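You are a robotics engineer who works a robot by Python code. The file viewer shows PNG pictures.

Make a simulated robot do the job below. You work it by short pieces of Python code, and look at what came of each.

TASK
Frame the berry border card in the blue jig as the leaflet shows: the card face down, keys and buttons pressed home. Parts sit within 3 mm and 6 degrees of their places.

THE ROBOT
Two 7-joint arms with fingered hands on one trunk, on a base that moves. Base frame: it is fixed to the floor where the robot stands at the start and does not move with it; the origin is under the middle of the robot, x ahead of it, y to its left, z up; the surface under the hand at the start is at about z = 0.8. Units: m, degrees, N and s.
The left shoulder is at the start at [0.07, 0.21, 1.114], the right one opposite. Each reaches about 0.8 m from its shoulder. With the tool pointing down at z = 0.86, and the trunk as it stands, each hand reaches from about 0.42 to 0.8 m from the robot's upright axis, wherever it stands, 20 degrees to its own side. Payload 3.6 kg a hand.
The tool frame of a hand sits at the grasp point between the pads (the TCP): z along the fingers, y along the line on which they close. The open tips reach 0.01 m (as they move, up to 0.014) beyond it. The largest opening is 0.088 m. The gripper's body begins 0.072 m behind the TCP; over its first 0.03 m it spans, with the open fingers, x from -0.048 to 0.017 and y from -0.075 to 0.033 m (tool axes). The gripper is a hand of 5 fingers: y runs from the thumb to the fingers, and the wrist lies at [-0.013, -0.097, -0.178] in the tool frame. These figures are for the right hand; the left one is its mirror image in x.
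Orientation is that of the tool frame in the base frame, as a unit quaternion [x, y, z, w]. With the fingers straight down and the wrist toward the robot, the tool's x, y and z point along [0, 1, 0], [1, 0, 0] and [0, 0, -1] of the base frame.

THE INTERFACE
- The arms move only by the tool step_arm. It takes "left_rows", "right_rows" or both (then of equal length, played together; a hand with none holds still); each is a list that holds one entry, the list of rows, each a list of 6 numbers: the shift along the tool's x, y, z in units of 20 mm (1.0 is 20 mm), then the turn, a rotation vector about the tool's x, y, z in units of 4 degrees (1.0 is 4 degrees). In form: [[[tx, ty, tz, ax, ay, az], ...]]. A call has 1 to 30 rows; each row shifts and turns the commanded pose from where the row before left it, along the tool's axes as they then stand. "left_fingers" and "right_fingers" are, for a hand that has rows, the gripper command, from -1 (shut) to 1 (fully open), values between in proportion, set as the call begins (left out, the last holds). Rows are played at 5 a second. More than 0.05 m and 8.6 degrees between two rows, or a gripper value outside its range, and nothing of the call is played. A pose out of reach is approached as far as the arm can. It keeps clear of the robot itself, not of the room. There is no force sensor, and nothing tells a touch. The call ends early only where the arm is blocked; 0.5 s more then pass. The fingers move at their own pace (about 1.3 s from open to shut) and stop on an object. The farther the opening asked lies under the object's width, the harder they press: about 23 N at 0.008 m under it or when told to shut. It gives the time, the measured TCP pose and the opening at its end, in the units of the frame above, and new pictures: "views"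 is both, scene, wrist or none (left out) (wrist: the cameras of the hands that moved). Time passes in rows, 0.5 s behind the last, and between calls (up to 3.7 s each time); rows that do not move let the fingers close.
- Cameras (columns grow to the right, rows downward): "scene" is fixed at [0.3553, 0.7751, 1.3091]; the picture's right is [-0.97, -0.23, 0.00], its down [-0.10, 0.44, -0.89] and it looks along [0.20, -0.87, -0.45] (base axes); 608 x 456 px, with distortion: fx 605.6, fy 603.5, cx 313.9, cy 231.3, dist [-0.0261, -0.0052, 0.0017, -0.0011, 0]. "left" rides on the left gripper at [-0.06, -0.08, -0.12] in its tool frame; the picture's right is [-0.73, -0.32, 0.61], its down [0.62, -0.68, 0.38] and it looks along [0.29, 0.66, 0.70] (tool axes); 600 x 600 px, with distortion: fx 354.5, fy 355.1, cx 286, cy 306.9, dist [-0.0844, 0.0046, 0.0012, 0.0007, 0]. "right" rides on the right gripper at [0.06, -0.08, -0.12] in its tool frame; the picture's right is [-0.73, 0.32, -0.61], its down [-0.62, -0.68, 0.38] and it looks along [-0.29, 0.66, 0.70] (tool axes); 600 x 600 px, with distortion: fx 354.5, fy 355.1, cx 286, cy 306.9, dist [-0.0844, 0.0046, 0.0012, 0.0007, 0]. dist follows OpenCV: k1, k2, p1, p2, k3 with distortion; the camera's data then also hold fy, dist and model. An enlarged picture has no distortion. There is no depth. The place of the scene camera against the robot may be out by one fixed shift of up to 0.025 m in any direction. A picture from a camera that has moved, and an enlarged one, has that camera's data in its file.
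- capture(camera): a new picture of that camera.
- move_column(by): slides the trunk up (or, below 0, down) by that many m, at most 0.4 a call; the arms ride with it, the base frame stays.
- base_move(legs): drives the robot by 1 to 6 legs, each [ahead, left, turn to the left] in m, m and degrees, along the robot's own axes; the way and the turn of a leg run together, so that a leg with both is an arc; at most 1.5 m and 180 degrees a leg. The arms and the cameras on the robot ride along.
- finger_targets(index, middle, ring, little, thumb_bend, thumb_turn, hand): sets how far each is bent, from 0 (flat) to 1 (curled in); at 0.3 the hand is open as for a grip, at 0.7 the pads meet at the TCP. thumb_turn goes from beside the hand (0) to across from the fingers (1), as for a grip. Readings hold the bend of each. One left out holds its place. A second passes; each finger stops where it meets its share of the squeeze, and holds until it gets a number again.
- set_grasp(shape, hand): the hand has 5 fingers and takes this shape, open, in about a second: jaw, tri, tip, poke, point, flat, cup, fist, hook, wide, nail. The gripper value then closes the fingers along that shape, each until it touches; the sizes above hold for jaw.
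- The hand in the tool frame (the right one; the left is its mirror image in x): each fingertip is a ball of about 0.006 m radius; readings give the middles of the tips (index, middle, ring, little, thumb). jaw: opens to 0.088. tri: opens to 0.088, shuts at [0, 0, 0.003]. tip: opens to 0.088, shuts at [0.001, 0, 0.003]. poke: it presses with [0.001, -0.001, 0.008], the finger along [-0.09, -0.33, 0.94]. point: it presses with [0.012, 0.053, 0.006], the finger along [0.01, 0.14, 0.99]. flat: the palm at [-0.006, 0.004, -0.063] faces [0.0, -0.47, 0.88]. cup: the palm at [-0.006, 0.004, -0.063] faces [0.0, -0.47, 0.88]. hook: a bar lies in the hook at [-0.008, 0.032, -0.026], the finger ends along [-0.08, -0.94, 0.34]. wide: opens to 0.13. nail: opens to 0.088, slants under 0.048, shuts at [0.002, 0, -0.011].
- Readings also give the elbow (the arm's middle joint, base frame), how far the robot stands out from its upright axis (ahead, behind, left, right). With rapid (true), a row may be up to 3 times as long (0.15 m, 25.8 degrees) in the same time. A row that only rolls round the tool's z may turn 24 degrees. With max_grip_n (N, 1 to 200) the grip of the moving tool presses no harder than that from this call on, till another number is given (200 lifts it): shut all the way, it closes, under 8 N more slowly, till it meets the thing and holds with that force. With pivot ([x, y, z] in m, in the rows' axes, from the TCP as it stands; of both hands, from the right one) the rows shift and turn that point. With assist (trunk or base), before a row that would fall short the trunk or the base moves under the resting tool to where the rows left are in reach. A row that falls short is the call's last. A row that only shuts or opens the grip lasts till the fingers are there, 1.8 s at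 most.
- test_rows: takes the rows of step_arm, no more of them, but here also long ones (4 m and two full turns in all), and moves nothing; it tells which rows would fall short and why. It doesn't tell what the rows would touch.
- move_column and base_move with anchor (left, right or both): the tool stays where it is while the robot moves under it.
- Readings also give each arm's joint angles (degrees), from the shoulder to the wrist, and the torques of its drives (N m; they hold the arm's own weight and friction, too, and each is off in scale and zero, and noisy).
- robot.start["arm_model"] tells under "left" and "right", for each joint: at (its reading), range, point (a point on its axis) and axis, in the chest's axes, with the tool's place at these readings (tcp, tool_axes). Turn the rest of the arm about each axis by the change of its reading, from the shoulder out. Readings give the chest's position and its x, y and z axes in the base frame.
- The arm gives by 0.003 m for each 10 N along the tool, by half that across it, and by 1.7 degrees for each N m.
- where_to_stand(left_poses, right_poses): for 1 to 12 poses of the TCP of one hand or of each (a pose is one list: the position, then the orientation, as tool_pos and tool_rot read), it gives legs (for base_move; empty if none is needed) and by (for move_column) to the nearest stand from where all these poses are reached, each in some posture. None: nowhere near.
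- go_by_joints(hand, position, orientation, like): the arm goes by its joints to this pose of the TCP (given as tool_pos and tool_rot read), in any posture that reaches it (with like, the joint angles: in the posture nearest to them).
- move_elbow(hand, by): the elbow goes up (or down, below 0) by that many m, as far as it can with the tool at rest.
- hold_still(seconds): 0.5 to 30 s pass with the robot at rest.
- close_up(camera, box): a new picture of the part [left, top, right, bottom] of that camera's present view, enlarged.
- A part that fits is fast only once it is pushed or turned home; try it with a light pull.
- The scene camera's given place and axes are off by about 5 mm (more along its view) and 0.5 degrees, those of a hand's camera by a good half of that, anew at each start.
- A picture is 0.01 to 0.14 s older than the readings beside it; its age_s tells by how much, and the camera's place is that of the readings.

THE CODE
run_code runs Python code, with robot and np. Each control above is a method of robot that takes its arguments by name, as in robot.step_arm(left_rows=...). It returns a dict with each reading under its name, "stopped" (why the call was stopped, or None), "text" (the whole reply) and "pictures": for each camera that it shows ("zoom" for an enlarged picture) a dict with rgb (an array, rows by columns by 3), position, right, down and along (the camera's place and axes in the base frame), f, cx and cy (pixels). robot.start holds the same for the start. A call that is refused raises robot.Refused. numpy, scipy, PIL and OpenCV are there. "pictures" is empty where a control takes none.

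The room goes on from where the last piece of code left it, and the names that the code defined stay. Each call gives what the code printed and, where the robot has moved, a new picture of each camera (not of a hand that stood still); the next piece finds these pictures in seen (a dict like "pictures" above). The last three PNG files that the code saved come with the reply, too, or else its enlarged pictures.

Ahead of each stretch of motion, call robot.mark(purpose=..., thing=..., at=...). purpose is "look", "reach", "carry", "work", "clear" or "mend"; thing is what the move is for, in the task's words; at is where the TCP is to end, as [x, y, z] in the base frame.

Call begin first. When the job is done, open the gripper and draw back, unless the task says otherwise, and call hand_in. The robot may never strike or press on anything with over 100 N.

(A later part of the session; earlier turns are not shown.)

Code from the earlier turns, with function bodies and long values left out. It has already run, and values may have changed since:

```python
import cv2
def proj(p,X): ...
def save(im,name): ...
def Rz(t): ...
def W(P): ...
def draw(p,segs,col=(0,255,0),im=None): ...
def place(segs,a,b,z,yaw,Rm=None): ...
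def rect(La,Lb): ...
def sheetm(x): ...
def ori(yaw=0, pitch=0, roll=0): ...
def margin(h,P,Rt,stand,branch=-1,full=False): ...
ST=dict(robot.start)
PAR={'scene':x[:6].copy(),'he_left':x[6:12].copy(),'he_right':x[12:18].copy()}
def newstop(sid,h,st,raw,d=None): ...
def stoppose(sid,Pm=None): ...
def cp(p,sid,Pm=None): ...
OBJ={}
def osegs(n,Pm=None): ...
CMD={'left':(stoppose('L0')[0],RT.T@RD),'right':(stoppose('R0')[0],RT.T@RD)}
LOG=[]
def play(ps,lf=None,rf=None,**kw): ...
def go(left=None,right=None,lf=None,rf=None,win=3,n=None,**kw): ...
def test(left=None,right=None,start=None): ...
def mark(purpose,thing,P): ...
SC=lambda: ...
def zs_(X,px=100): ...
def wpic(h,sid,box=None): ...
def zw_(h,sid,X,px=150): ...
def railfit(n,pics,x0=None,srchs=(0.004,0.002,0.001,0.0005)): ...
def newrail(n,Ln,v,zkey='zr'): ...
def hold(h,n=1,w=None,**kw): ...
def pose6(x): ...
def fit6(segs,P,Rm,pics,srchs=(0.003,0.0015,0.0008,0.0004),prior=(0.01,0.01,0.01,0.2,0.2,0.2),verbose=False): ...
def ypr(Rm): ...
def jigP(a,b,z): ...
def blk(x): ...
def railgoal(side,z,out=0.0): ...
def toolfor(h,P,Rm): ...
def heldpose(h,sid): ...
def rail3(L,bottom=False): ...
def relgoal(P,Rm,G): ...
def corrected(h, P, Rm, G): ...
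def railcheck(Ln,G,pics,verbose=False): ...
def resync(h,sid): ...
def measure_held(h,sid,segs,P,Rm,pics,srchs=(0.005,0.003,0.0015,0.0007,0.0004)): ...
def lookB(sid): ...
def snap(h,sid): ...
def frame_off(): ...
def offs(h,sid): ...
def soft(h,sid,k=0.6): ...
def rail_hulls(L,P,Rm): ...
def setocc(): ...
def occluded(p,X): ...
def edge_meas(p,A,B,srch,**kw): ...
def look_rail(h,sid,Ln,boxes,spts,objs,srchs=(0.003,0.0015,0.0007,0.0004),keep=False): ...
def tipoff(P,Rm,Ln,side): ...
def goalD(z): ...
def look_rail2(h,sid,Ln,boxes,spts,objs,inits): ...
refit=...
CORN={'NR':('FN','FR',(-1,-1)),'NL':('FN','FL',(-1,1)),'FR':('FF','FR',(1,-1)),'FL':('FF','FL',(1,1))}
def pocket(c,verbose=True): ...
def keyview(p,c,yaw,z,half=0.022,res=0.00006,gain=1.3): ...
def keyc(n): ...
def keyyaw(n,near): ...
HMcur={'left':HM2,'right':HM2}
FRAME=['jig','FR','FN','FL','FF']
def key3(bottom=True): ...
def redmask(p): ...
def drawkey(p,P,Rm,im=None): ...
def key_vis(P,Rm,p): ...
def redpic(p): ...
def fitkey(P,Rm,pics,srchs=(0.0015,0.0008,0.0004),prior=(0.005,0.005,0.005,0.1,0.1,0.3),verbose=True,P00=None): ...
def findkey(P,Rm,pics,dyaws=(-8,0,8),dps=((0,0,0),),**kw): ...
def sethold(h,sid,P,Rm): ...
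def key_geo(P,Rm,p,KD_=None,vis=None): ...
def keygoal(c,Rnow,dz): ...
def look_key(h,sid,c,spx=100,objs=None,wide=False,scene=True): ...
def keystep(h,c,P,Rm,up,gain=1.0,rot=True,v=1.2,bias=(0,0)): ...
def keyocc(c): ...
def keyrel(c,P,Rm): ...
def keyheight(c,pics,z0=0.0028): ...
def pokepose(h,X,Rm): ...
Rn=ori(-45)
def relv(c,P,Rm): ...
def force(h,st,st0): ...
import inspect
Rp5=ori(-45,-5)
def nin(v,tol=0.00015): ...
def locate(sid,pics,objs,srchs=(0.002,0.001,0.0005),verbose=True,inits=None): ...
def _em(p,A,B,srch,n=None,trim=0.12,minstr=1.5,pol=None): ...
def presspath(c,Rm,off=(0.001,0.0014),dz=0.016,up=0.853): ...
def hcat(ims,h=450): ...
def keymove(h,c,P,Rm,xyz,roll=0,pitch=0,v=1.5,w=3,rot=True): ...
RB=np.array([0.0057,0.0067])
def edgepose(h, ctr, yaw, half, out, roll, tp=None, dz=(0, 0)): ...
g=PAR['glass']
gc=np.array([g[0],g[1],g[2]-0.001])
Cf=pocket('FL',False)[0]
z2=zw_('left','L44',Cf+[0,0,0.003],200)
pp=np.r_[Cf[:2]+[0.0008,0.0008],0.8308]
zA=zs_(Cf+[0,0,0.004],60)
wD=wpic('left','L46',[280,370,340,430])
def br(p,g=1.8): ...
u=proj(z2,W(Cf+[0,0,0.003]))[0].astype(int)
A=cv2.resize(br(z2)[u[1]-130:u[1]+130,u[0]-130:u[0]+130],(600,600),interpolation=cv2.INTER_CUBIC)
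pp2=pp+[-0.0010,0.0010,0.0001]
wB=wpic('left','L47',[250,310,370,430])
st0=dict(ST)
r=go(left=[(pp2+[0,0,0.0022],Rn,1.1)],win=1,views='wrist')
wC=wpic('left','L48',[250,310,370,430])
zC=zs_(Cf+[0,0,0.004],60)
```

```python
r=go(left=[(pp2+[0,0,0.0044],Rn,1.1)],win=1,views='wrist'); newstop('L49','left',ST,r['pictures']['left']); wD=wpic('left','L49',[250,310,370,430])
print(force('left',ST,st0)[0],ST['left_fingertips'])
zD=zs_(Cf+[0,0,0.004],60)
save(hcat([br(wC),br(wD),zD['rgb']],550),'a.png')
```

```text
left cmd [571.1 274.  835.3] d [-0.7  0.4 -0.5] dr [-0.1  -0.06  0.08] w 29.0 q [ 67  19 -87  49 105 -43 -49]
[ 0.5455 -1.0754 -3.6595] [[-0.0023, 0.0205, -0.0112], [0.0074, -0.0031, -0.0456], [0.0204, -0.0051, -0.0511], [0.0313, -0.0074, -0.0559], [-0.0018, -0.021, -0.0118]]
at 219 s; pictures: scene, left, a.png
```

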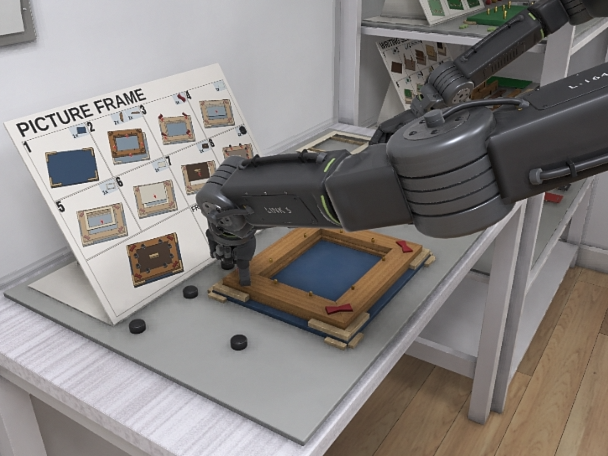

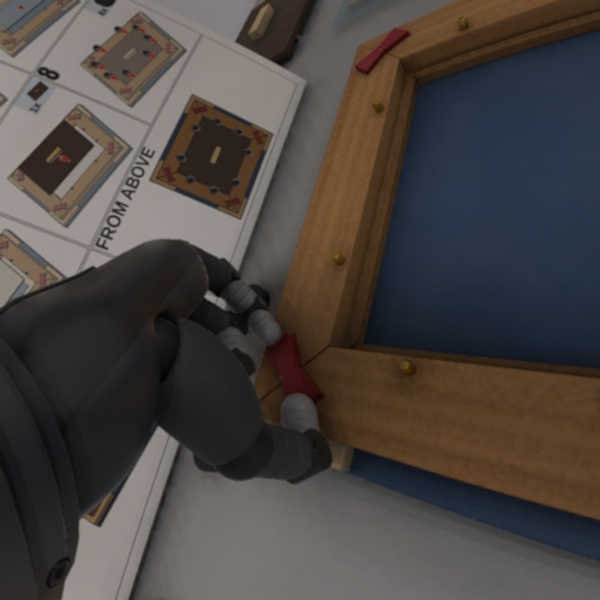

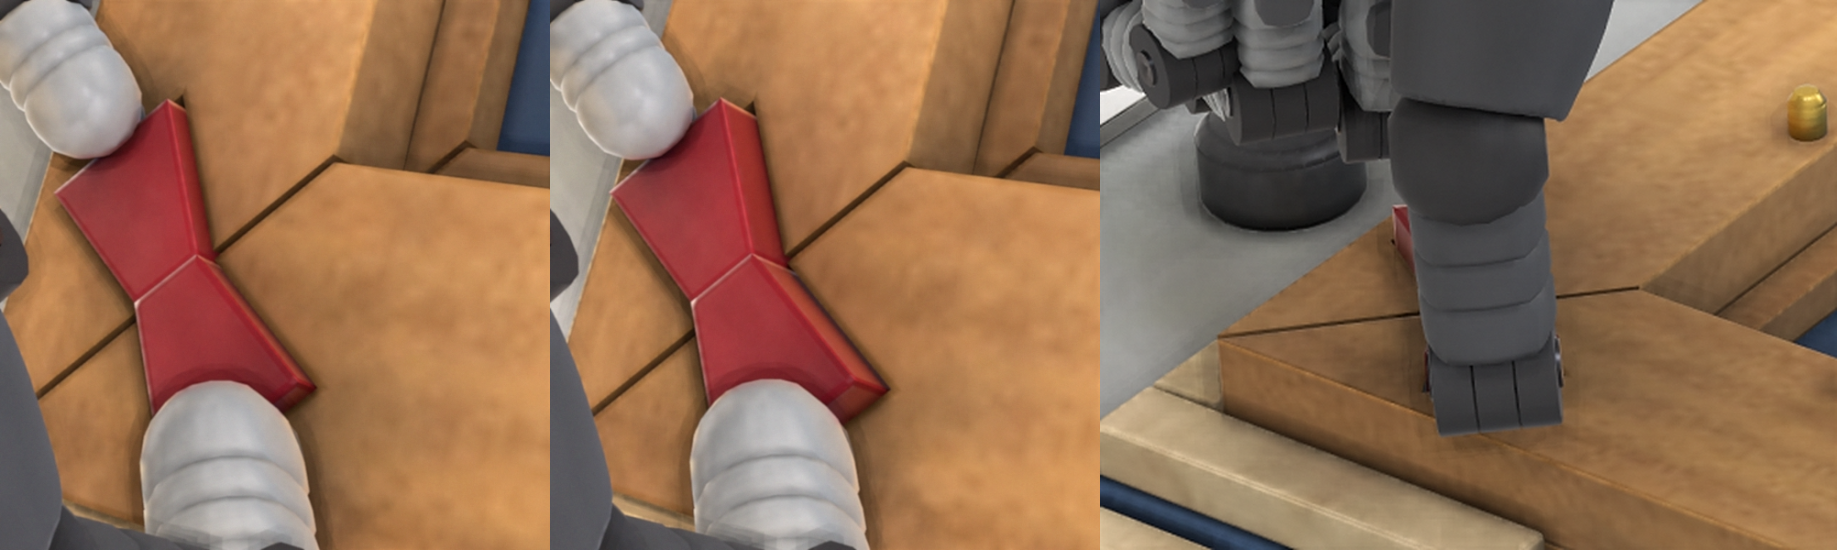

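```python
mark('mend','fourth key',pp2+[0,0,0.0155])
r=go(left=[(pp2+[0,0,0.0155],Rn,2.5)],win=1,views='wrist'); newstop('L50','left',ST,r['pictures']['left'])
sp=[zs_(pocket(c,False)[0],110) for c in ('FL','NL','NR')]
f0={n:PAR[n].copy() for n in FRAME[1:]}
refit(['FL','FN'],sp); refit(['FF'],sp[:1]+[zs_(jigP(0.08,0.03,0.83),130)]); print({n:np.round((PAR[n]-f0[n])*1000,2) for n in f0})
for c in CORN: pocket(c)
sethold('left','L50',Cf+[0,0,0.0028+0.0135],Rz(pocket('FL',False)[1]))
P,Rm=look_key('left','L50','FL',spx=70,wide=True)
```

```text
left cmd [571.1 274.  846.4] d [ 0.2  0.4 -1.7] dr [-0.1  -0.06  0.08] w 28.7 q [ 68  20 -88  51 104 -44 -47]
{'FR': array([0., 0., 0.]), 'FN': array([-0.13,  0.31,  0.54]), 'FL': array([-0.2 ,  0.44,  3.28]), 'FF': array([0.19, 0.21, 0.06])}
NR [410.59  66.08 834.65] shear -0.53 gap 0.63
NL [409.3  271.87 834.65] shear 0.05 gap 0.06
FR [572.76  67.1  834.65] shear -0.53 gap 0.45
FL [571.33 272.63 834.65] shear -0.17 gap 0.65
left held [571.3  272.17 850.95] [135.2   0.    0. ] in tool [-1.5   1.56 -6.24]
L50 scores [133, 134, 121, 135] true-cmd [ 0.44 -0.33 -1.84] [-0.03  0.11  0.07] true-read [ 0.28 -0.69 -0.14]
key scores [55, 48, 72, 72, 59, 73, 56, 57, 73]
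left held [570.85 273.21 850.13] [135.49   1.24  -1.32] in tool [-0.8  -0.18 -5.57]
bottom centre in pocket axes (long,across,up) [ 0.44 -0.4   1.39] ypr [ 0.29  1.24 -1.32]
at 224 s; pictures: scene, left, a.png
```

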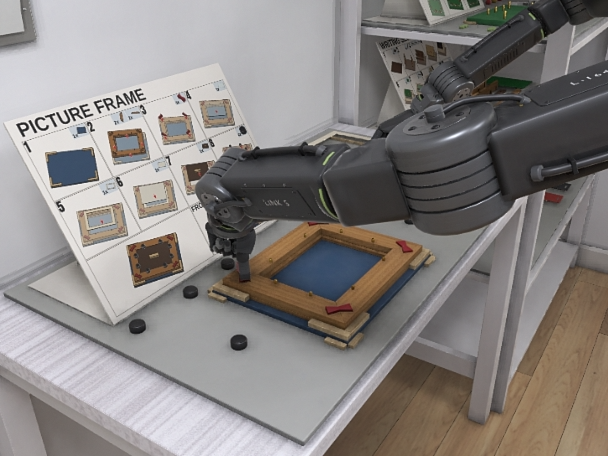

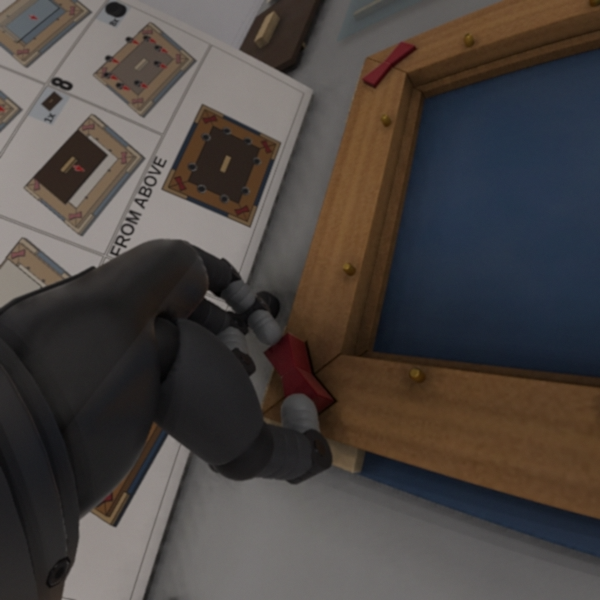

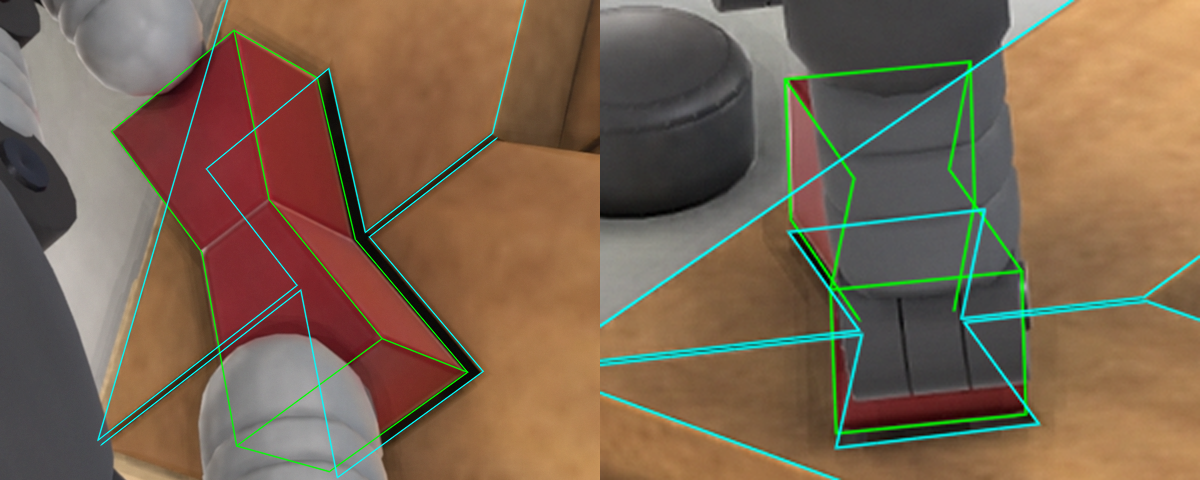

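```python
w1=keymove('left','FL',P,Rm,(0.1,0.1,-0.3),v=1.0,rot=False); w2=keymove('left','FL',P,Rm,(0.1,0.1,-6),v=1.9,rot=False)
r=go(left=[w1,w2],win=1,views='wrist'); newstop('L51','left',ST,r['pictures']['left'])
wD=wpic('left','L51',[250,310,370,430]); zD=zs_(Cf+[0,0,0.004],60)
save(hcat([br(wD),zD['rgb']],500),'a.png')
```

```text
left cmd [571.  273.4 839. ] d [ 0.3 -0.   0.5] dr [-0.16  0.04  0.08] w 28.7 q [ 67  20 -87  50 105 -43 -48]
at 227 s; pictures: scene, left, a.png
```

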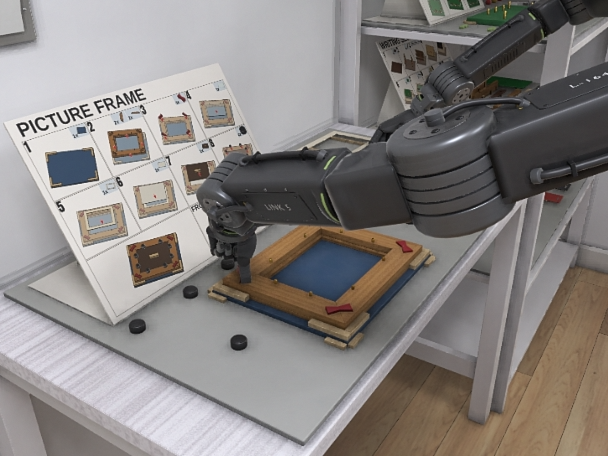

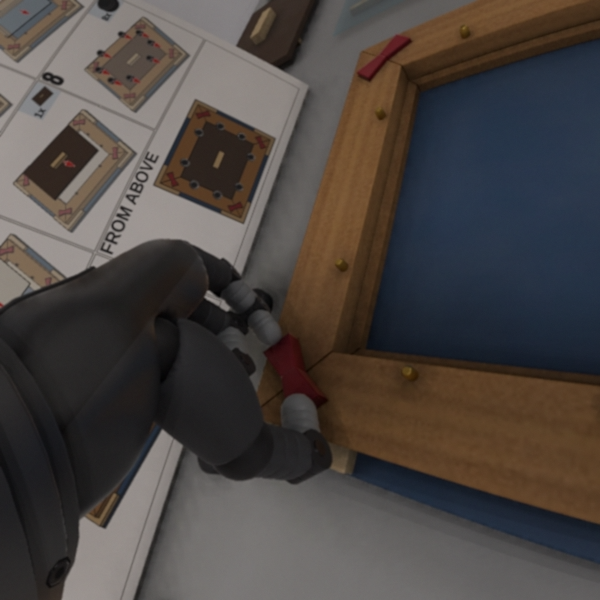

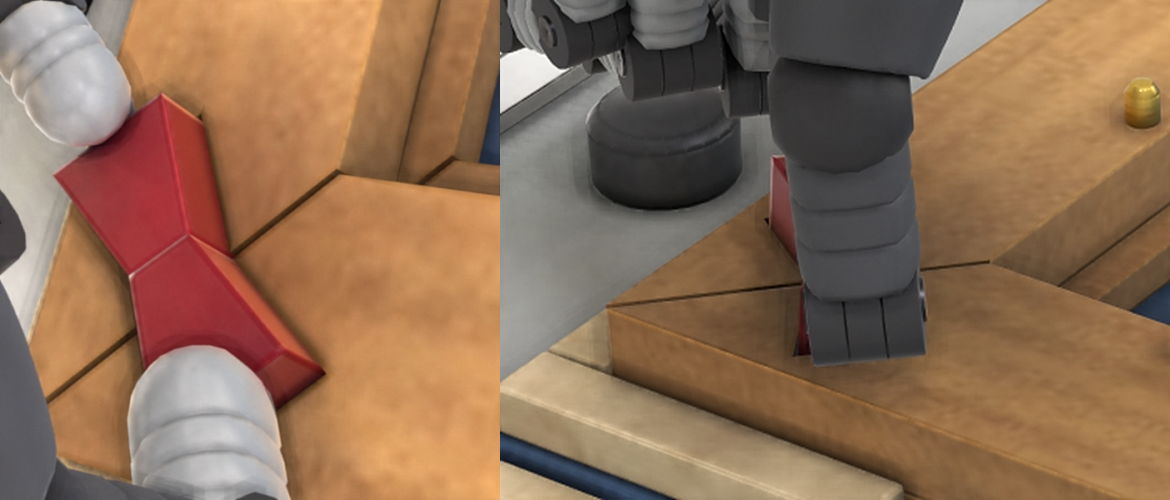

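```python
r=hold('left',1,0.038,max_grip_n=200)
zD=zs_(Cf+[0,0,0.004],60)
hv=np.r_[Cf[:2]+[0.0005,0.0003],0.8385]
mark('work','fourth key',np.r_[hv[:2],0.830])
r=go(left=[(hv,Rp5,3)],lf=0.0,win=1,n=4); st0=dict(ST)
r=go(left=[(np.r_[hv[:2],0.8300],Rp5,5),(np.r_[hv[:2],0.8150],Rp5,6)],win=1); print(force('left',ST,st0)[0])
HL=edgepose('left',gc+[0,0,0.03],g[3],g[5]/2,0.008,20)
mark('reach','glass',HL[0])
r=go(left=[(np.r_[hv[:2],0.855],Rp5,14)],win=1)
Lw=[([0.573,0.24,0.885],ori(-38,-3,-3),30),([0.585,0.01,0.885],ori(-4,0,-18),40),(HL[0],HL[1],20)]
test(left=Lw)
r=go(left=Lw,lf=0.088,views='both')
newstop('L52','left',ST,r['pictures']['left']); print(ST['left_fingertips'])
save(hcat([zD['rgb'],zs_(Cf+[0,0,0.004],60)['rgb']]),'a.png')
```

```text
left cmd [571.  273.4 839. ] d [0.2 0.1 0.3] dr [-0.16  0.04  0.08] w 38.4 q [ 67  20 -87  50 104 -43 -48]
left cmd [571.8 272.5 838.5] d [-0.7  0.3 -1.1] dr [ 0.05 -0.2  -0.02] w 8.6 q [ 69  17 -90  47 102 -46 -44]
left cmd [571.8 272.5 815. ] d [ 0.7 -0.5 16.8] dr [-0.46 -0.67  0.1 ] w 0.7 q [ 68  14 -88  41 103 -47 -49]
[-2.1347  1.2666 33.8198]
left cmd [571.8 272.5 855. ] d [-1.  -0.1 -1.7] dr [ 0.09 -0.04 -0.01] w 0.0 q [ 72  18 -92  50 103 -47 -42]
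every row is in reach
left fingertips at the last pose, as now bent (base frame): [[0.551, -0.213, 0.858], [0.554, -0.189, 0.891], [0.556, -0.174, 0.891], [0.558, -0.163, 0.891], [0.544, -0.208, 0.858]]
left cmd [587.5 -19.6 847.3] d [1.  0.4 0.2] dr [ 0.28 -0.12 -0.12] w 77.8 q [ 65  -9 -95  53  44 -40  71]
[[0.0002, 0.0495, 0.0025], [0.0075, -0.003, -0.0394], [0.0208, -0.0048, -0.0473], [0.0301, -0.0068, -0.0522], [0.0006, -0.0498, 0.001]]
at 238 s; pictures: scene, left, a.png
```

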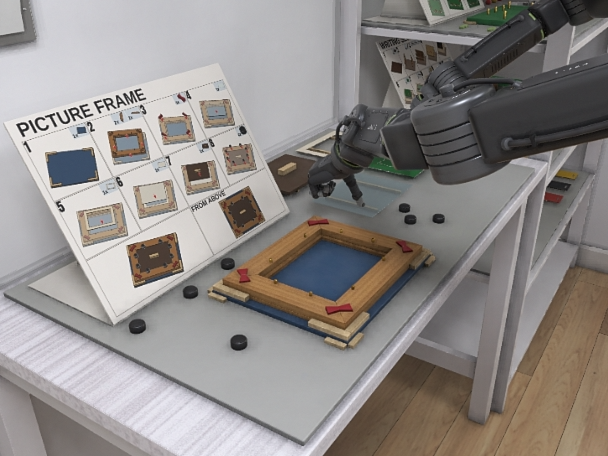

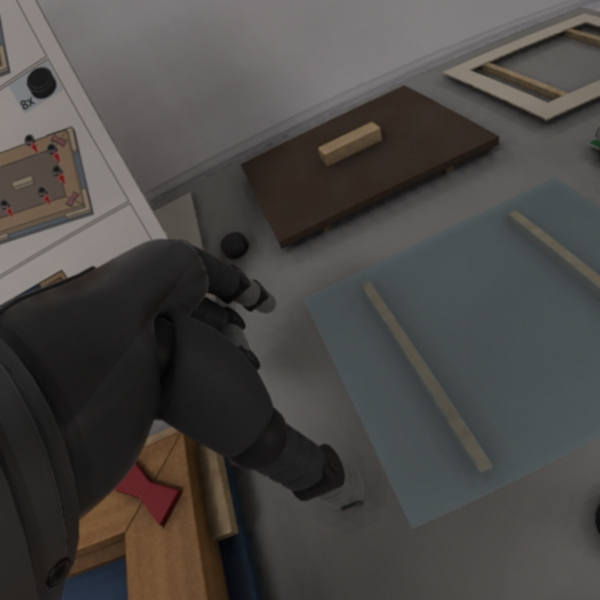

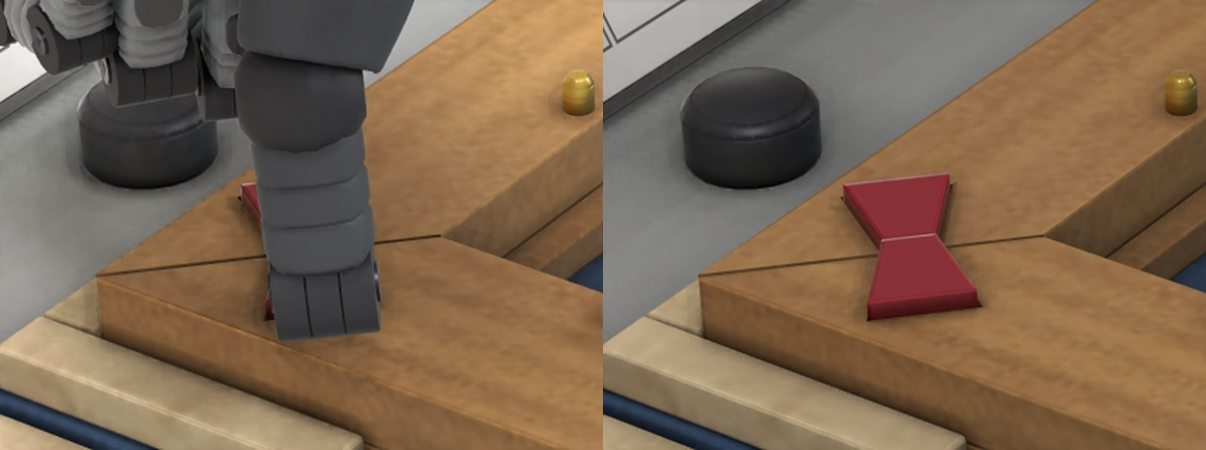

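```python
for c in CORN: keyocc(c)
sp=[zs_(pocket(c,False)[0],110) for c in CORN]+[zs_(jigP(0,0,0.83),250)]
f0={n:PAR[n].copy() for n in FRAME[1:]}
refit(FRAME[1:],sp); print({n:np.round((PAR[n]-f0[n])*1000,2) for n in f0})
for c in CORN: pocket(c)
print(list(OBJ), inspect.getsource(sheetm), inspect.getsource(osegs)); print(OBJ['glass'][0], HMcur['left'].reshape(-1,2).tolist())
```

```text
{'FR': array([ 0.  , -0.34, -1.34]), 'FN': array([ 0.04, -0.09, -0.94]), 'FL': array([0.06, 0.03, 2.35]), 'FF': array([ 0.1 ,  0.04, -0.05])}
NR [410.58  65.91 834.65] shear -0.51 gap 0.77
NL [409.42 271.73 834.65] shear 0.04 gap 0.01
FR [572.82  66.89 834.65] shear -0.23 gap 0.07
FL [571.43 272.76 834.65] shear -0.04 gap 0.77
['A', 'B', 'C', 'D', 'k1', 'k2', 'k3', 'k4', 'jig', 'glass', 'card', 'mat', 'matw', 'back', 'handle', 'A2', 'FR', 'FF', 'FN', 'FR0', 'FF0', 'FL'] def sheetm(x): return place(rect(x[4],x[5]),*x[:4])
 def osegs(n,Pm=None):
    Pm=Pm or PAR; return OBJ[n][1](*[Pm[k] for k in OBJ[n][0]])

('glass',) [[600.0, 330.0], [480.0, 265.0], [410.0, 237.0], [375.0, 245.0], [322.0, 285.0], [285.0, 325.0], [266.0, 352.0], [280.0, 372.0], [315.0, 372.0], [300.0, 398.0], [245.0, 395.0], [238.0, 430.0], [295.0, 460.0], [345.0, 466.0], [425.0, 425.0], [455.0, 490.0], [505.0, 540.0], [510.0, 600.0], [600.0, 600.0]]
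at 241 s; pictures: 727_zoom.png, 728_zoom.png, 729_zoom.png
```

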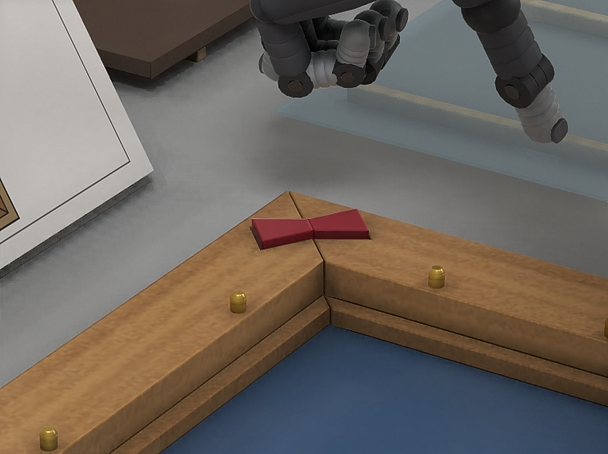

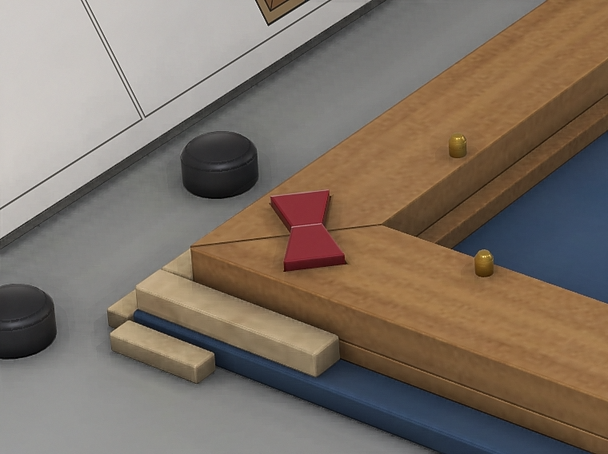

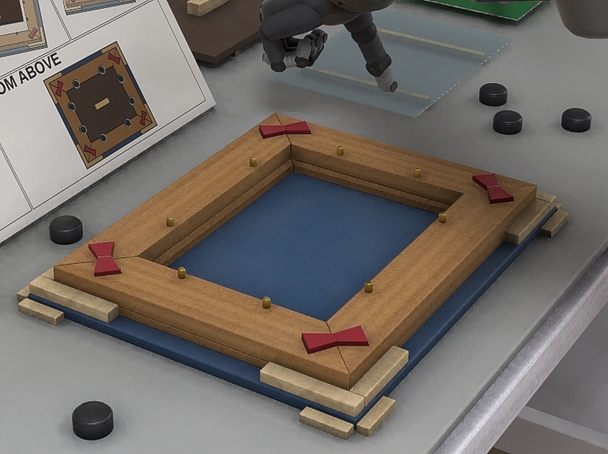

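```python
HM_pinch=HMcur['left'].copy()
HM_open=np.array([(600,330),(480,265),(410,237),(375,245),(292,298),(298,320),(322,325),(308,370),(296,418),(232,452),(202,515),(232,527),(282,502),(425,427),(455,490),(505,540),(510,600),(600,600)],np.float32).reshape(-1,1,2)
HMcur['left']=HM_open; HMcur['right']=HM_open
def quad(h,sid,boxes): return [wpic(h,sid,b) for b in boxes]
pl=quad('left','L52',[[300,60,600,360],[300,300,600,600],[100,330,370,600]])+[wpic('left','L52')]
pr=quad('right','R34',[[40,60,340,360],[0,300,300,600],[270,350,520,600],[300,150,550,400]])+[wpic('right','R34')]
vl=locate('L52',pl,['glass','back','handle','mat','matw','FR','FF','jig']); vr=locate('R34',pr,['glass','back','handle','mat','matw','card'])
ims=[]
for p,sid in ((pl[-1],'L52'),(pr[-1],'R34')):
    p=cp(p,sid); q=dict(p); q['rgb']=br(p,1.4); ims.append(draw(q,sum([osegs(n) for n in ['glass','back','handle','mat','matw','card','FR']],[]),(0,255,255)))
save(np.hstack(ims),'a.png')
```

```text
L52 scores [282, 288, 284, 286] true-cmd [ 1.98  0.94 -0.83] [ 0.16 -0.2  -0.12] true-read [ 0.94  0.55 -0.99]
R34 scores [246, 126, 212, 244] true-cmd [ 2.26 -0.24  0.11] [-0.18 -0.04  0.32] true-read [-0.02 -0.96  0.25]
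at 243 s; pictures: a.png
```

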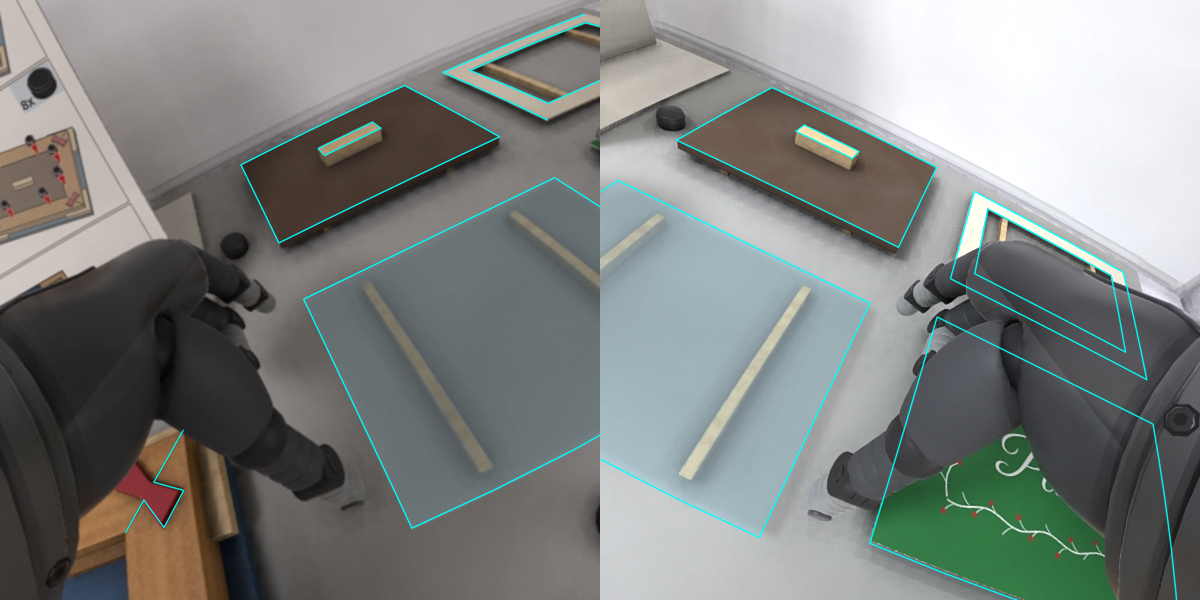

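```python
g=PAR['glass']
def corner(sa,sb,z=None,g=None):
    g=PAR['glass'] if g is None else g
    return np.r_[g[:2],g[2] if z is None else z]+Rz(g[3])@np.array([sa*g[4]/2,sb*g[5]/2,0])
ps=[zw_('left','L52',corner(-1,1)+[0.008,0.005,0.005],110),zw_('right','R34',corner(-1,-1)+[0.008,-0.005,0.005],110),zw_('left','L52',corner(1,1)+[-0.005,0.005,0.005],100),zw_('right','R34',corner(1,-1)+[-0.005,-0.005,0.005],100),zs_(corner(-1,1),50),zs_(corner(1,1),50)]
ims=[]
for i,p in enumerate(ps):
    a=p['rgb'].astype(float); lo,hi=np.percentile(a,8),np.percentile(a,99); im=np.ascontiguousarray(np.clip((a-lo)/(hi-lo)*230+10,0,255).astype(np.uint8))
    for sa in (1,-1):
        for sb in (1,-1):
            for z,col in ((0.8178,(255,0,0)),(0.8158,(0,255,0))):
                u=proj(p,W(corner(sa,sb,z)))[0]
                if abs(u).max()<2000: cv2.circle(im,(int(round(u[0])),int(round(u[1]))),2,col,-1)
    if i<4:
        h='left' if i%2==0 else 'right'; sid='L52' if i%2==0 else 'R34'; Pt,Rt=stoppose(sid)
        for k,rr in ((0,0.0057),(4,0.0067)):
            X=Pt+Rt@np.array(ST[h+'_fingertips'][k]); u=proj(p,W(X))[0]; d=np.linalg.norm(W(X)-p['position'])
            cv2.circle(im,(int(round(u[0])),int(round(u[1]))),int(rr/d*p['f']),(255,255,0),1)
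    ims.append(im)
save(np.vstack([hcat([ims[0],ims[1],ims[4]],500),hcat([ims[2],ims[3],ims[5]],500)]),'a.png')
```

```text
at 246 s; pictures: a.png
```

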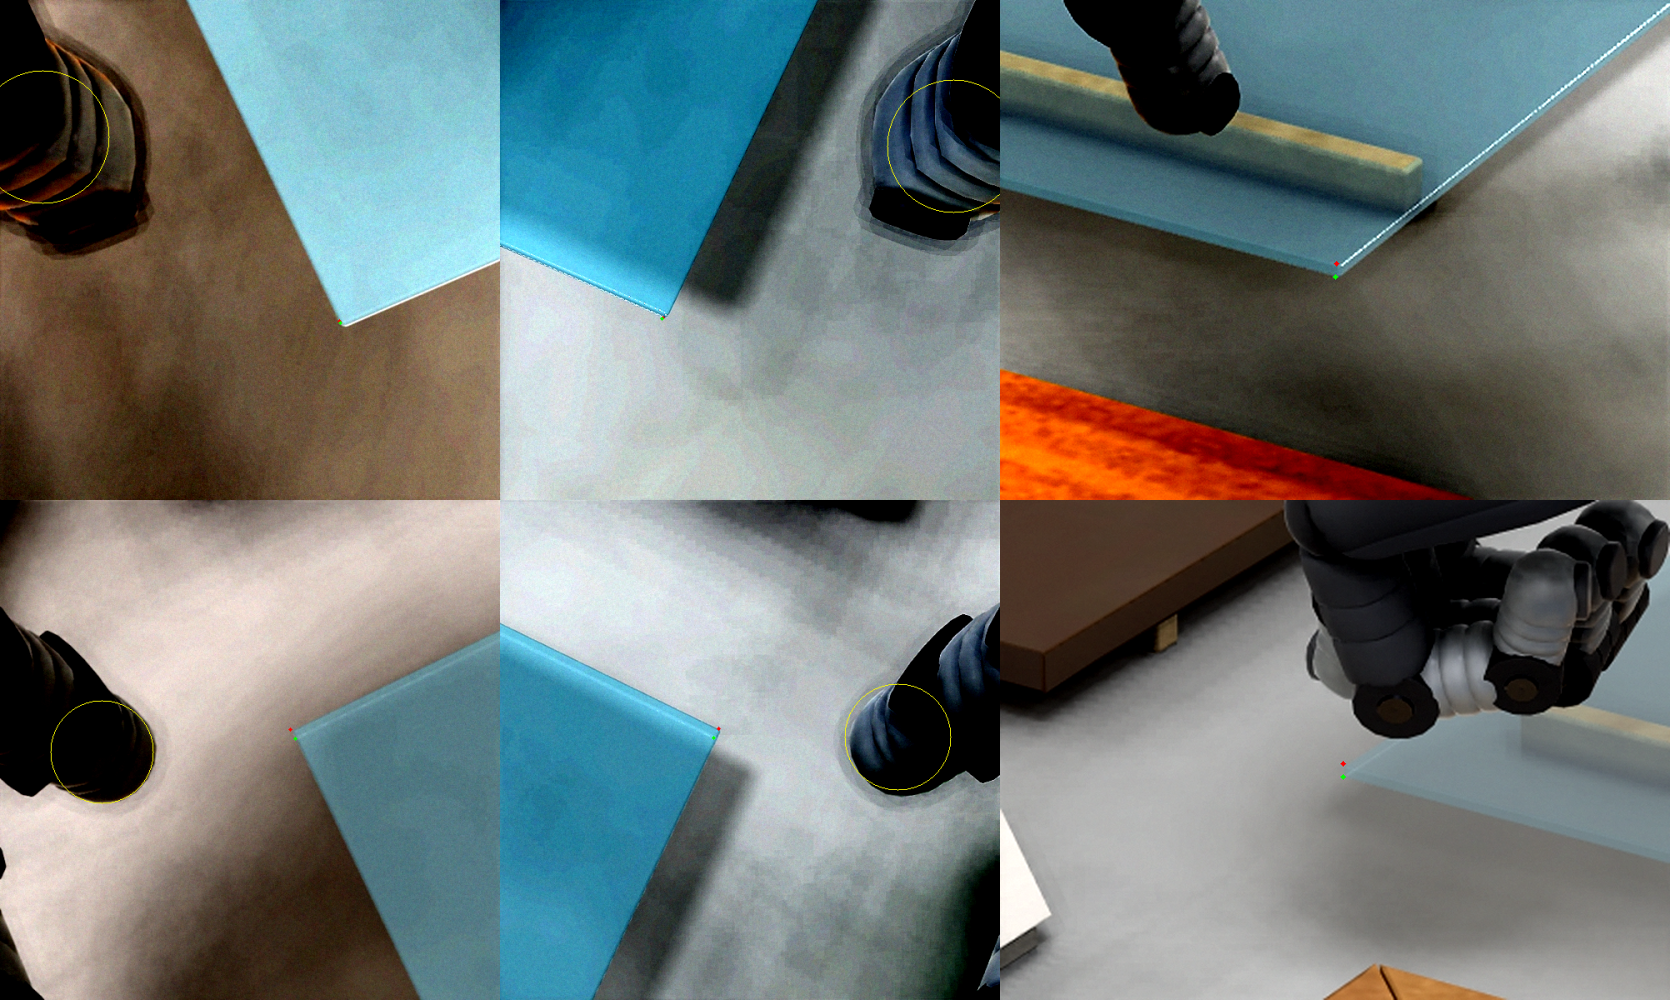

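```python
nn={'right':np.array([0.89,0,0.45]),'left':np.array([-0.89,0,0.45])}
TIPE={'left':np.array([[0.0002,0.0495,0.0025],[0.0006,-0.0498,0.001]])+np.outer([0.0003,0.0024],nn['left']),
      'right':np.array([[0.0013,0.0491,0.0019],[-0.0007,-0.0511,0.0007]])+np.outer([0.0,0.0013],nn['right'])}
gc=np.array([g[0],g[1],0.8165])
E={h:edgepose(h,gc,g[3],g[5]/2,0.005,20,tp=TIPE[h]) for h in TIPE}
offc={'left':np.array([0.0012,0.0005,-0.0008]),'right':np.array([0.0012,-0.0002,-0.0005])}
W_={h:[(E[h][0]-offc[h]+[0,0,0.008],E[h][1],8),(E[h][0]-offc[h],E[h][1],3)] for h in E}
for h in E: print(h,E[h][0],ypr(E[h][1]))
test(**W_)
mark('reach','glass',E['right'][0])
r=go(**W_,win=2,views='wrist')
newstop('L53','left',ST,r['pictures']['left']); newstop('R35','right',ST,r['pictures']['right'])
def look_edges(sl,sr,objs_l,objs_r,gm=None,tipe=None,px=110,loc=True):
    gm=PAR['glass'] if gm is None else gm; tipe=tipe or TIPE; ims=[]
    for h,sid,objs in (('left',sl,objs_l),('right',sr,objs_r)):
        bx=[[300,60,600,360],[300,300,600,600],[100,330,370,600]] if h=='left' else [[0,60,300,360],[0,300,300,600],[230,330,500,600]]
        if loc: locate(sid,quad(h,sid,bx)+[wpic(h,sid)],objs)
        Pt,Rt=stoppose(sid); X=Pt+tipe[h]@Rt.T; s=1 if h=='left' else -1; Y=(X-np.r_[gm[:2],gm[2]-0.0008])@Rz(gm[3])
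        print(h,'tips a',np.round(Y[:,0]*1000,1),'gap',np.round((s*Y[:,1]-gm[5]/2-RB)*1000,2),'z-mid',np.round(Y[:,2]*1000,2))
        for k in (0,1):
            p=zw_(h,sid,X[k]-[0,s*0.005,0],px if k else int(px*0.75)); a=p['rgb'].astype(float); im=np.ascontiguousarray(np.clip((a/np.percentile(a,99))**0.8*250,0,255).astype(np.uint8))
            u=proj(p,W(X[k]))[0]; cv2.circle(im,(int(round(u[0])),int(round(u[1]))),int(RB[k]/np.linalg.norm(W(X[k])-p['position'])*p['f']),(255,255,0),1)
            ims.append(im)
    save(np.vstack([hcat([ims[0],ims[2]],480),hcat([ims[1],ims[3]],480)]),'a.png')
look_edges('L53','R35',['glass','back','handle','mat','matw','FR','FF','jig'],['glass','back','handle','mat','matw','card'])
```

```text
left [ 0.5873 -0.0239  0.8184] [ 88.77  20.   179.37]
right [ 0.589  -0.225   0.8177] [ 90.3  -20.   179.82]
every row is in reach
left fingertips at the last pose, as now bent (base frame): [[0.592, -0.233, 0.818], [0.55, -0.195, 0.854], [0.553, -0.18, 0.856], [0.555, -0.17, 0.857], [0.499, -0.198, 0.817]]
right fingertips at the last pose, as now bent (base frame): [[0.529, -0.421, 0.817], [0.473, -0.424, 0.854], [0.466, -0.438, 0.856], [0.46, -0.448, 0.857], [0.434, -0.389, 0.818]]
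left cmd [586.1 -24.4 819.2] d [0.8 1.5 1.3] dr [ 0.28 -0.12  0.02] w 77.8 q [ 60 -12 -93  47  44 -35  63]
right cmd [ 587.8 -224.8  818.2] d [ 1.6  0.5 -1.3] dr [-0.34  0.2  -0.3 ] w 77.1 q [ 55  77 -96  96  30 -17  90]
L53 scores [259, 125, 250, 124] true-cmd [ 1.92  0.71 -0.95] [ 0.24 -0.   -0.15] true-read [ 1.13 -0.75 -2.21]
left tips a [ 50.4 -48.9] gap [5.08 5.35] z-mid [-0.64 -0.64]
R35 scores [228, 227, 212, 231] true-cmd [ 1.74  0.65 -1.83] [-0.23  0.14 -0.1 ] true-read [ 0.12  0.11 -0.53]
right tips a [ 50.6 -49.6] gap [4.24 4.06] z-mid [-1.95 -1.69]
at 255 s; pictures: scene, right, left, a.png
```

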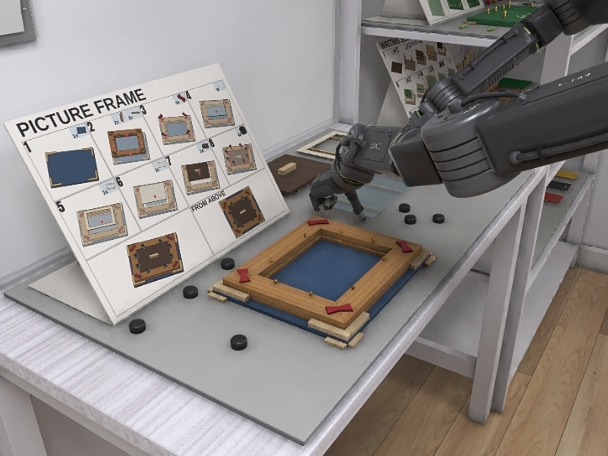

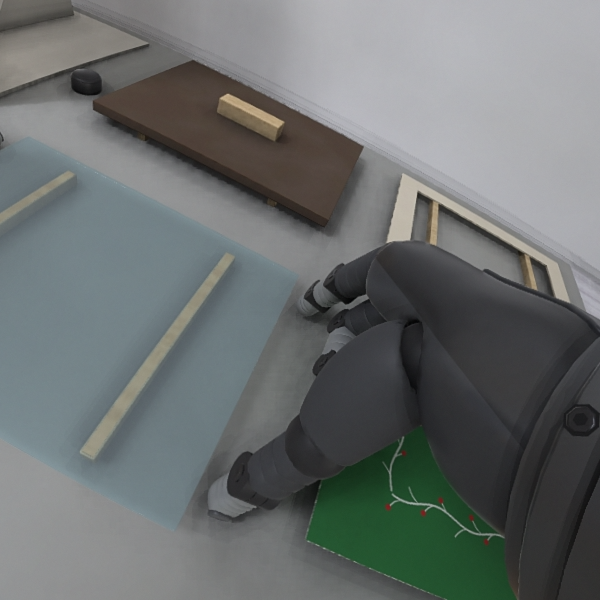

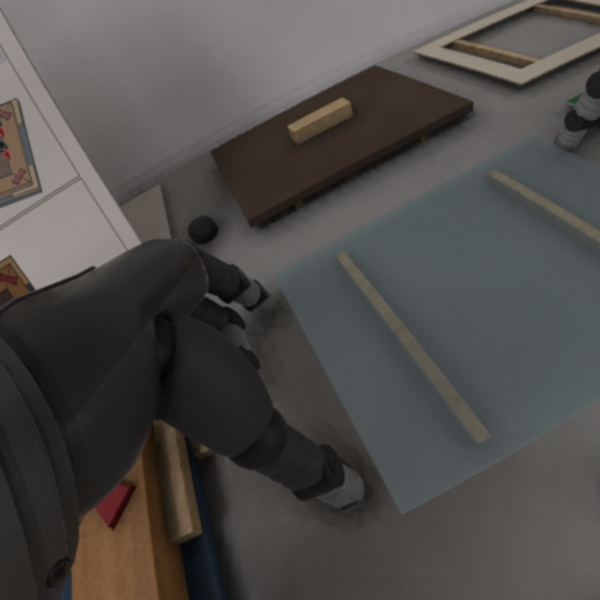

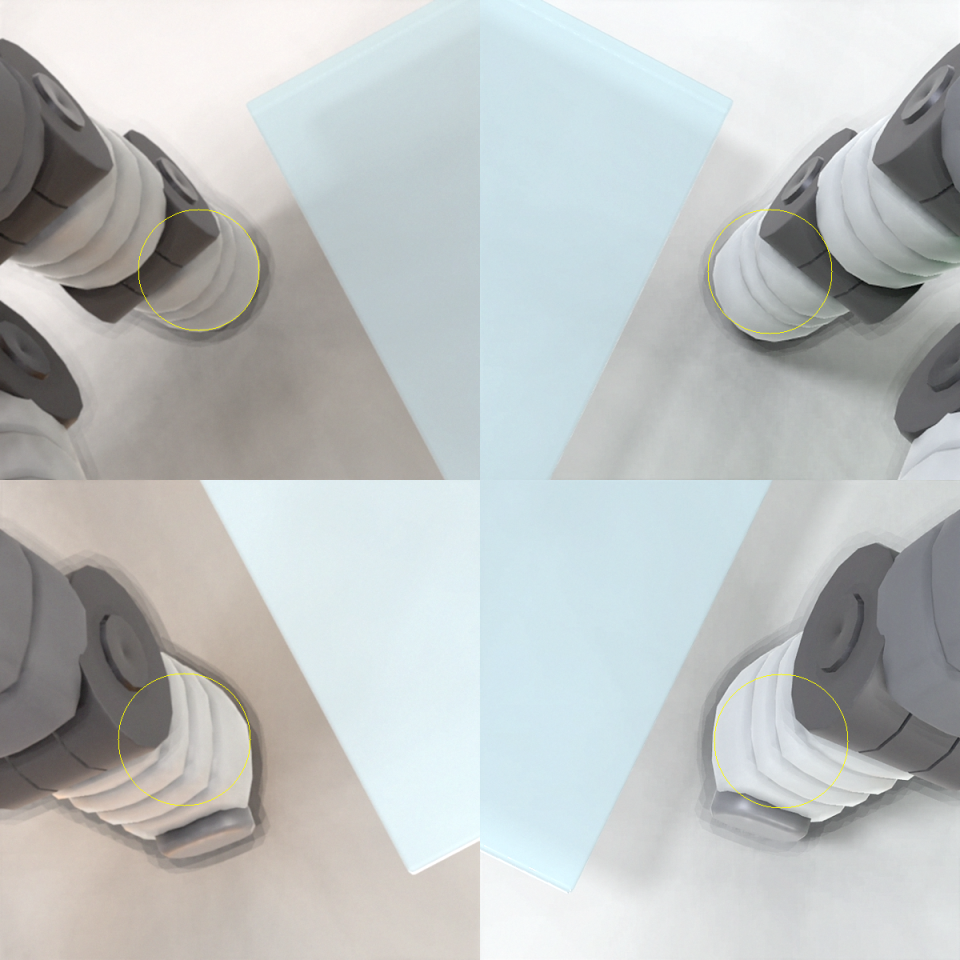

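```python
st0=dict(ST)
PL,RL=CMD['left']; PR,RR=CMD['right']
mark('reach','glass',PR+[0,0.0066,0.0007])
r=go(left=[(PL+[0,-0.0077,0],RL,2)],right=[(PR+[0,0.0066,0.0007],RR,2)],win=1,views='wrist')
for h in ('left','right'): print(h,np.round(force(h,ST,st0)[0],1),ST[h+'_fingertips'][0],ST[h+'_fingertips'][4])
newstop('L54','left',ST,r['pictures']['left']); newstop('R36','right',ST,r['pictures']['right'])
look_edges('L54','R36',['back','handle','mat','matw','FR','FF','jig'],['back','handle','mat','matw','card'])
```

```text
left cmd [586.1 -32.1 819.2] d [ 0.6 -0.3 -1. ] dr [ 0.28 -0.12  0.02] w 77.8 q [ 60 -13 -92  45  43 -35  63]
right cmd [ 587.8 -218.2  818.9] d [ 0.3 -0.8 -0.6] dr [-0.52  0.16 -0.28] w 76.7 q [ 55  77 -95  96  29 -18  91]
left [-1.3  5.   2.2] [0.0006, 0.0492, 0.0017] [0.0006, -0.0498, 0.001]
right [ 0.7 -2.1 -1.5] [0.0005, 0.0492, 0.0026] [-0.0004, -0.0502, 0.0008]
L54 scores [152, 92, 123, 112] true-cmd [ 1.31  0.2  -1.19] [ 0.3  -0.06 -0.02] true-read [ 0.72  0.54 -0.14]
left tips a [ 49.7 -49.6] gap [-3.   -2.97] z-mid [-0.83 -0.93]
R36 scores [104, 108, 44, 104] true-cmd [ 0.16 -0.79  0.05] [-0.3   0.15 -0.03] true-read [-0.16  0.    0.65]
right tips a [ 49.1 -51.1] gap [-0.98 -1.04] z-mid [0.63 0.9 ]
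at 261 s; pictures: scene, right, left, a.png
```

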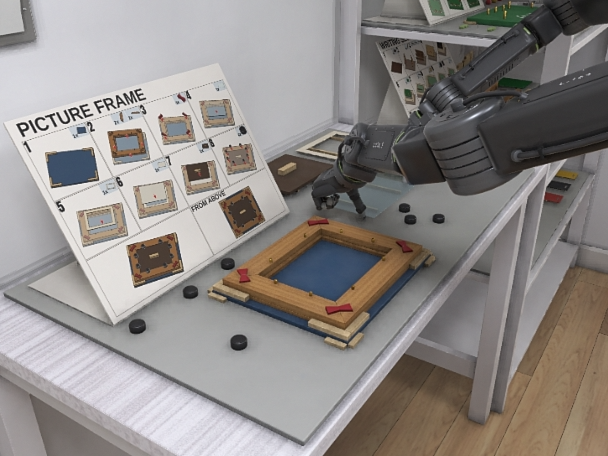

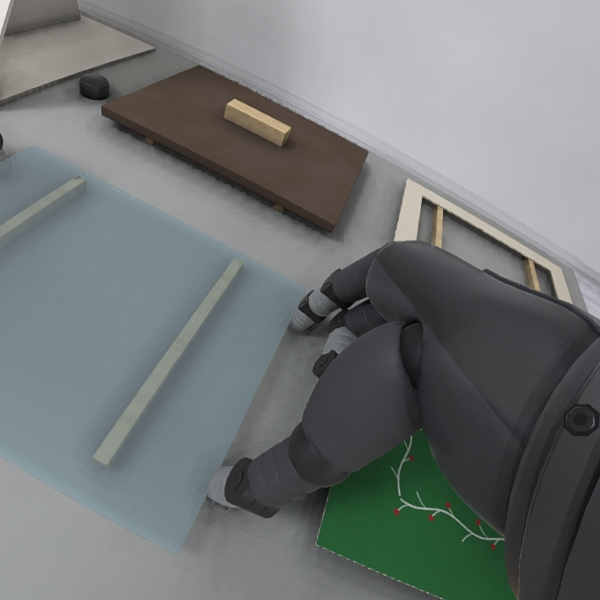

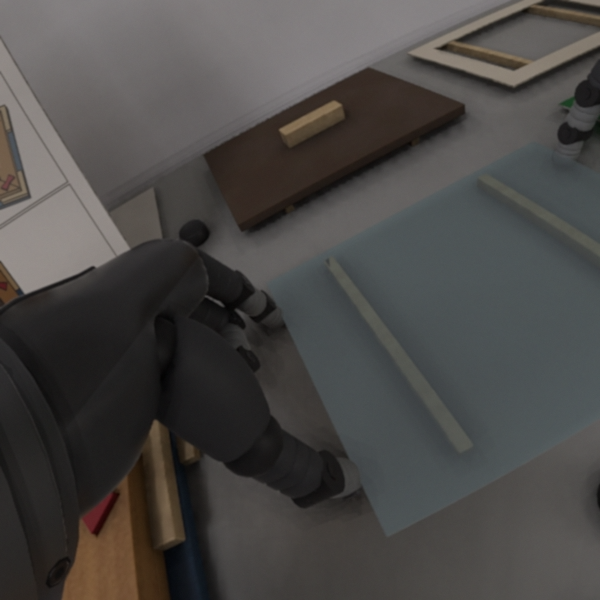

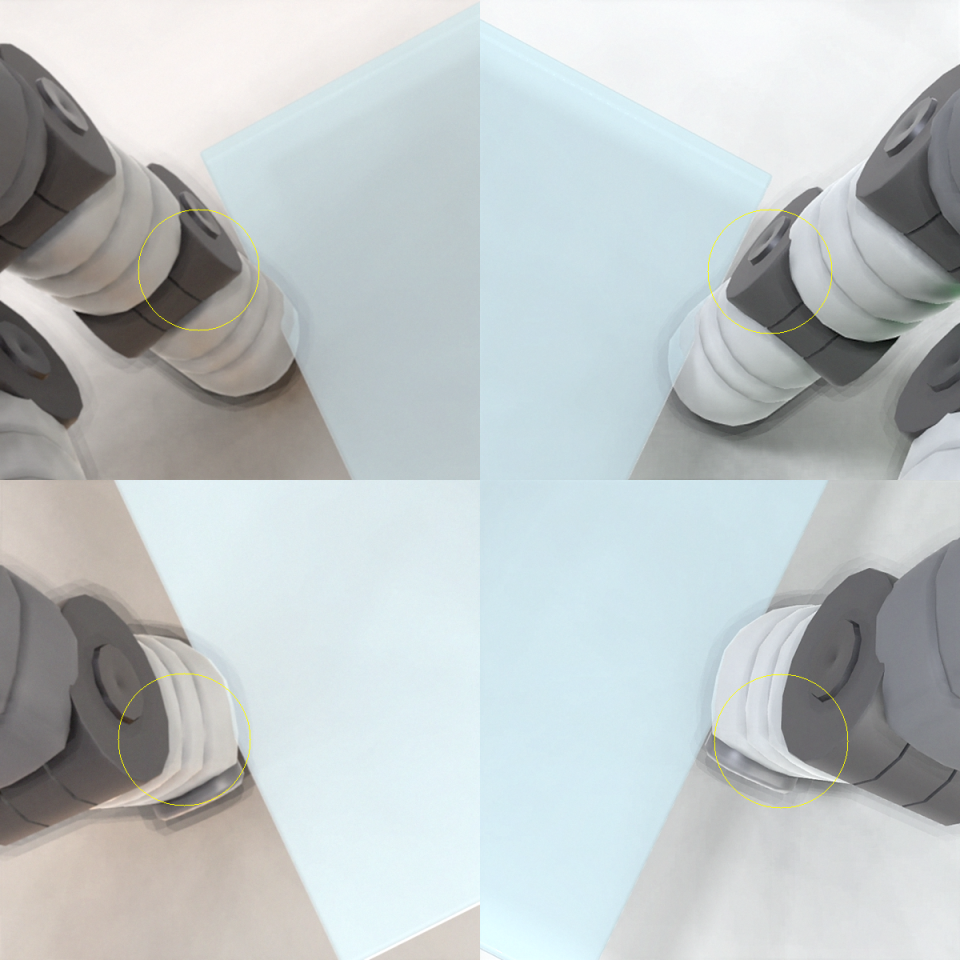

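```python
def picsfor(h,sid,zoom=True):
    bx=[[220,130,520,430],[300,300,600,600],[400,100,600,300]] if h=='left' else [[40,130,340,430],[0,300,300,600],[0,100,200,300]]
    return (quad(h,sid,bx) if zoom else [])+[wpic(h,sid)]
def fitsheet(P,Rm,La,Lb,pics,starts=((0,0,0),),srchs=(0.004,0.002,0.001,0.0005),prior=(0.01,0.01,0.01,0.1,0.1,0.1)):
    seg=rect(La,Lb); best=[]
    for d in starts:
        Pn,Rn_=fit6(seg,P+np.array(d),Rm,pics,srchs=srchs,prior=prior)
        sg=place(seg,*Pn,0,Rm=Rn_); sc=0
        for p in pics:
            for A,B in sg:
                for t,u,nr,mpp in edge_meas(p,A,B,0.0006): sc+=np.exp(-(((proj(p,W(A+(B-A)*t))[0]-u)@nr)*mpp/0.00025)**2/2)
        best.append((sc,Pn,Rn_))
    b=max(best,key=lambda x:x[0]); print('sheet scores',[int(x[0]) for x in best],'P',np.round(b[1]*1000,2),'ypr',ypr(b[2])); return b[1],b[2]
pl=picsfor('left','L54'); pr=picsfor('right','R36'); zz=zs_(gc,130)
Pg,Rg=fitsheet(np.array([g[0],g[1],0.8172]),Rz(g[3]),g[4],g[5],pl+pr+[zz],starts=[(0,0,0),(-0.005,0,0),(-0.004,0,0.004),(0,0,0.005)])
sg=place(rect(g[4],g[5]),*Pg,0,Rm=Rg); ims=[]
for p in (pl[-1],pr[-1]):
    q=dict(p); q['rgb']=br(p,1.4); ims.append(draw(q,sg,(0,255,0)))
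zt=zs_(gc+[0,0.088,0.005],90)
save(np.vstack([hcat(ims,600),cv2.resize(hcat([draw(zz,sg,(0,255,0)),zt['rgb']],450),(1200,450))]),'a.png')
```

```text
sheet scores [202, 197, 197, 73] P [ 582.83 -124.81  818.29] ypr [-0.68 -1.14 -0.53]
at 265 s; pictures: a.png
```

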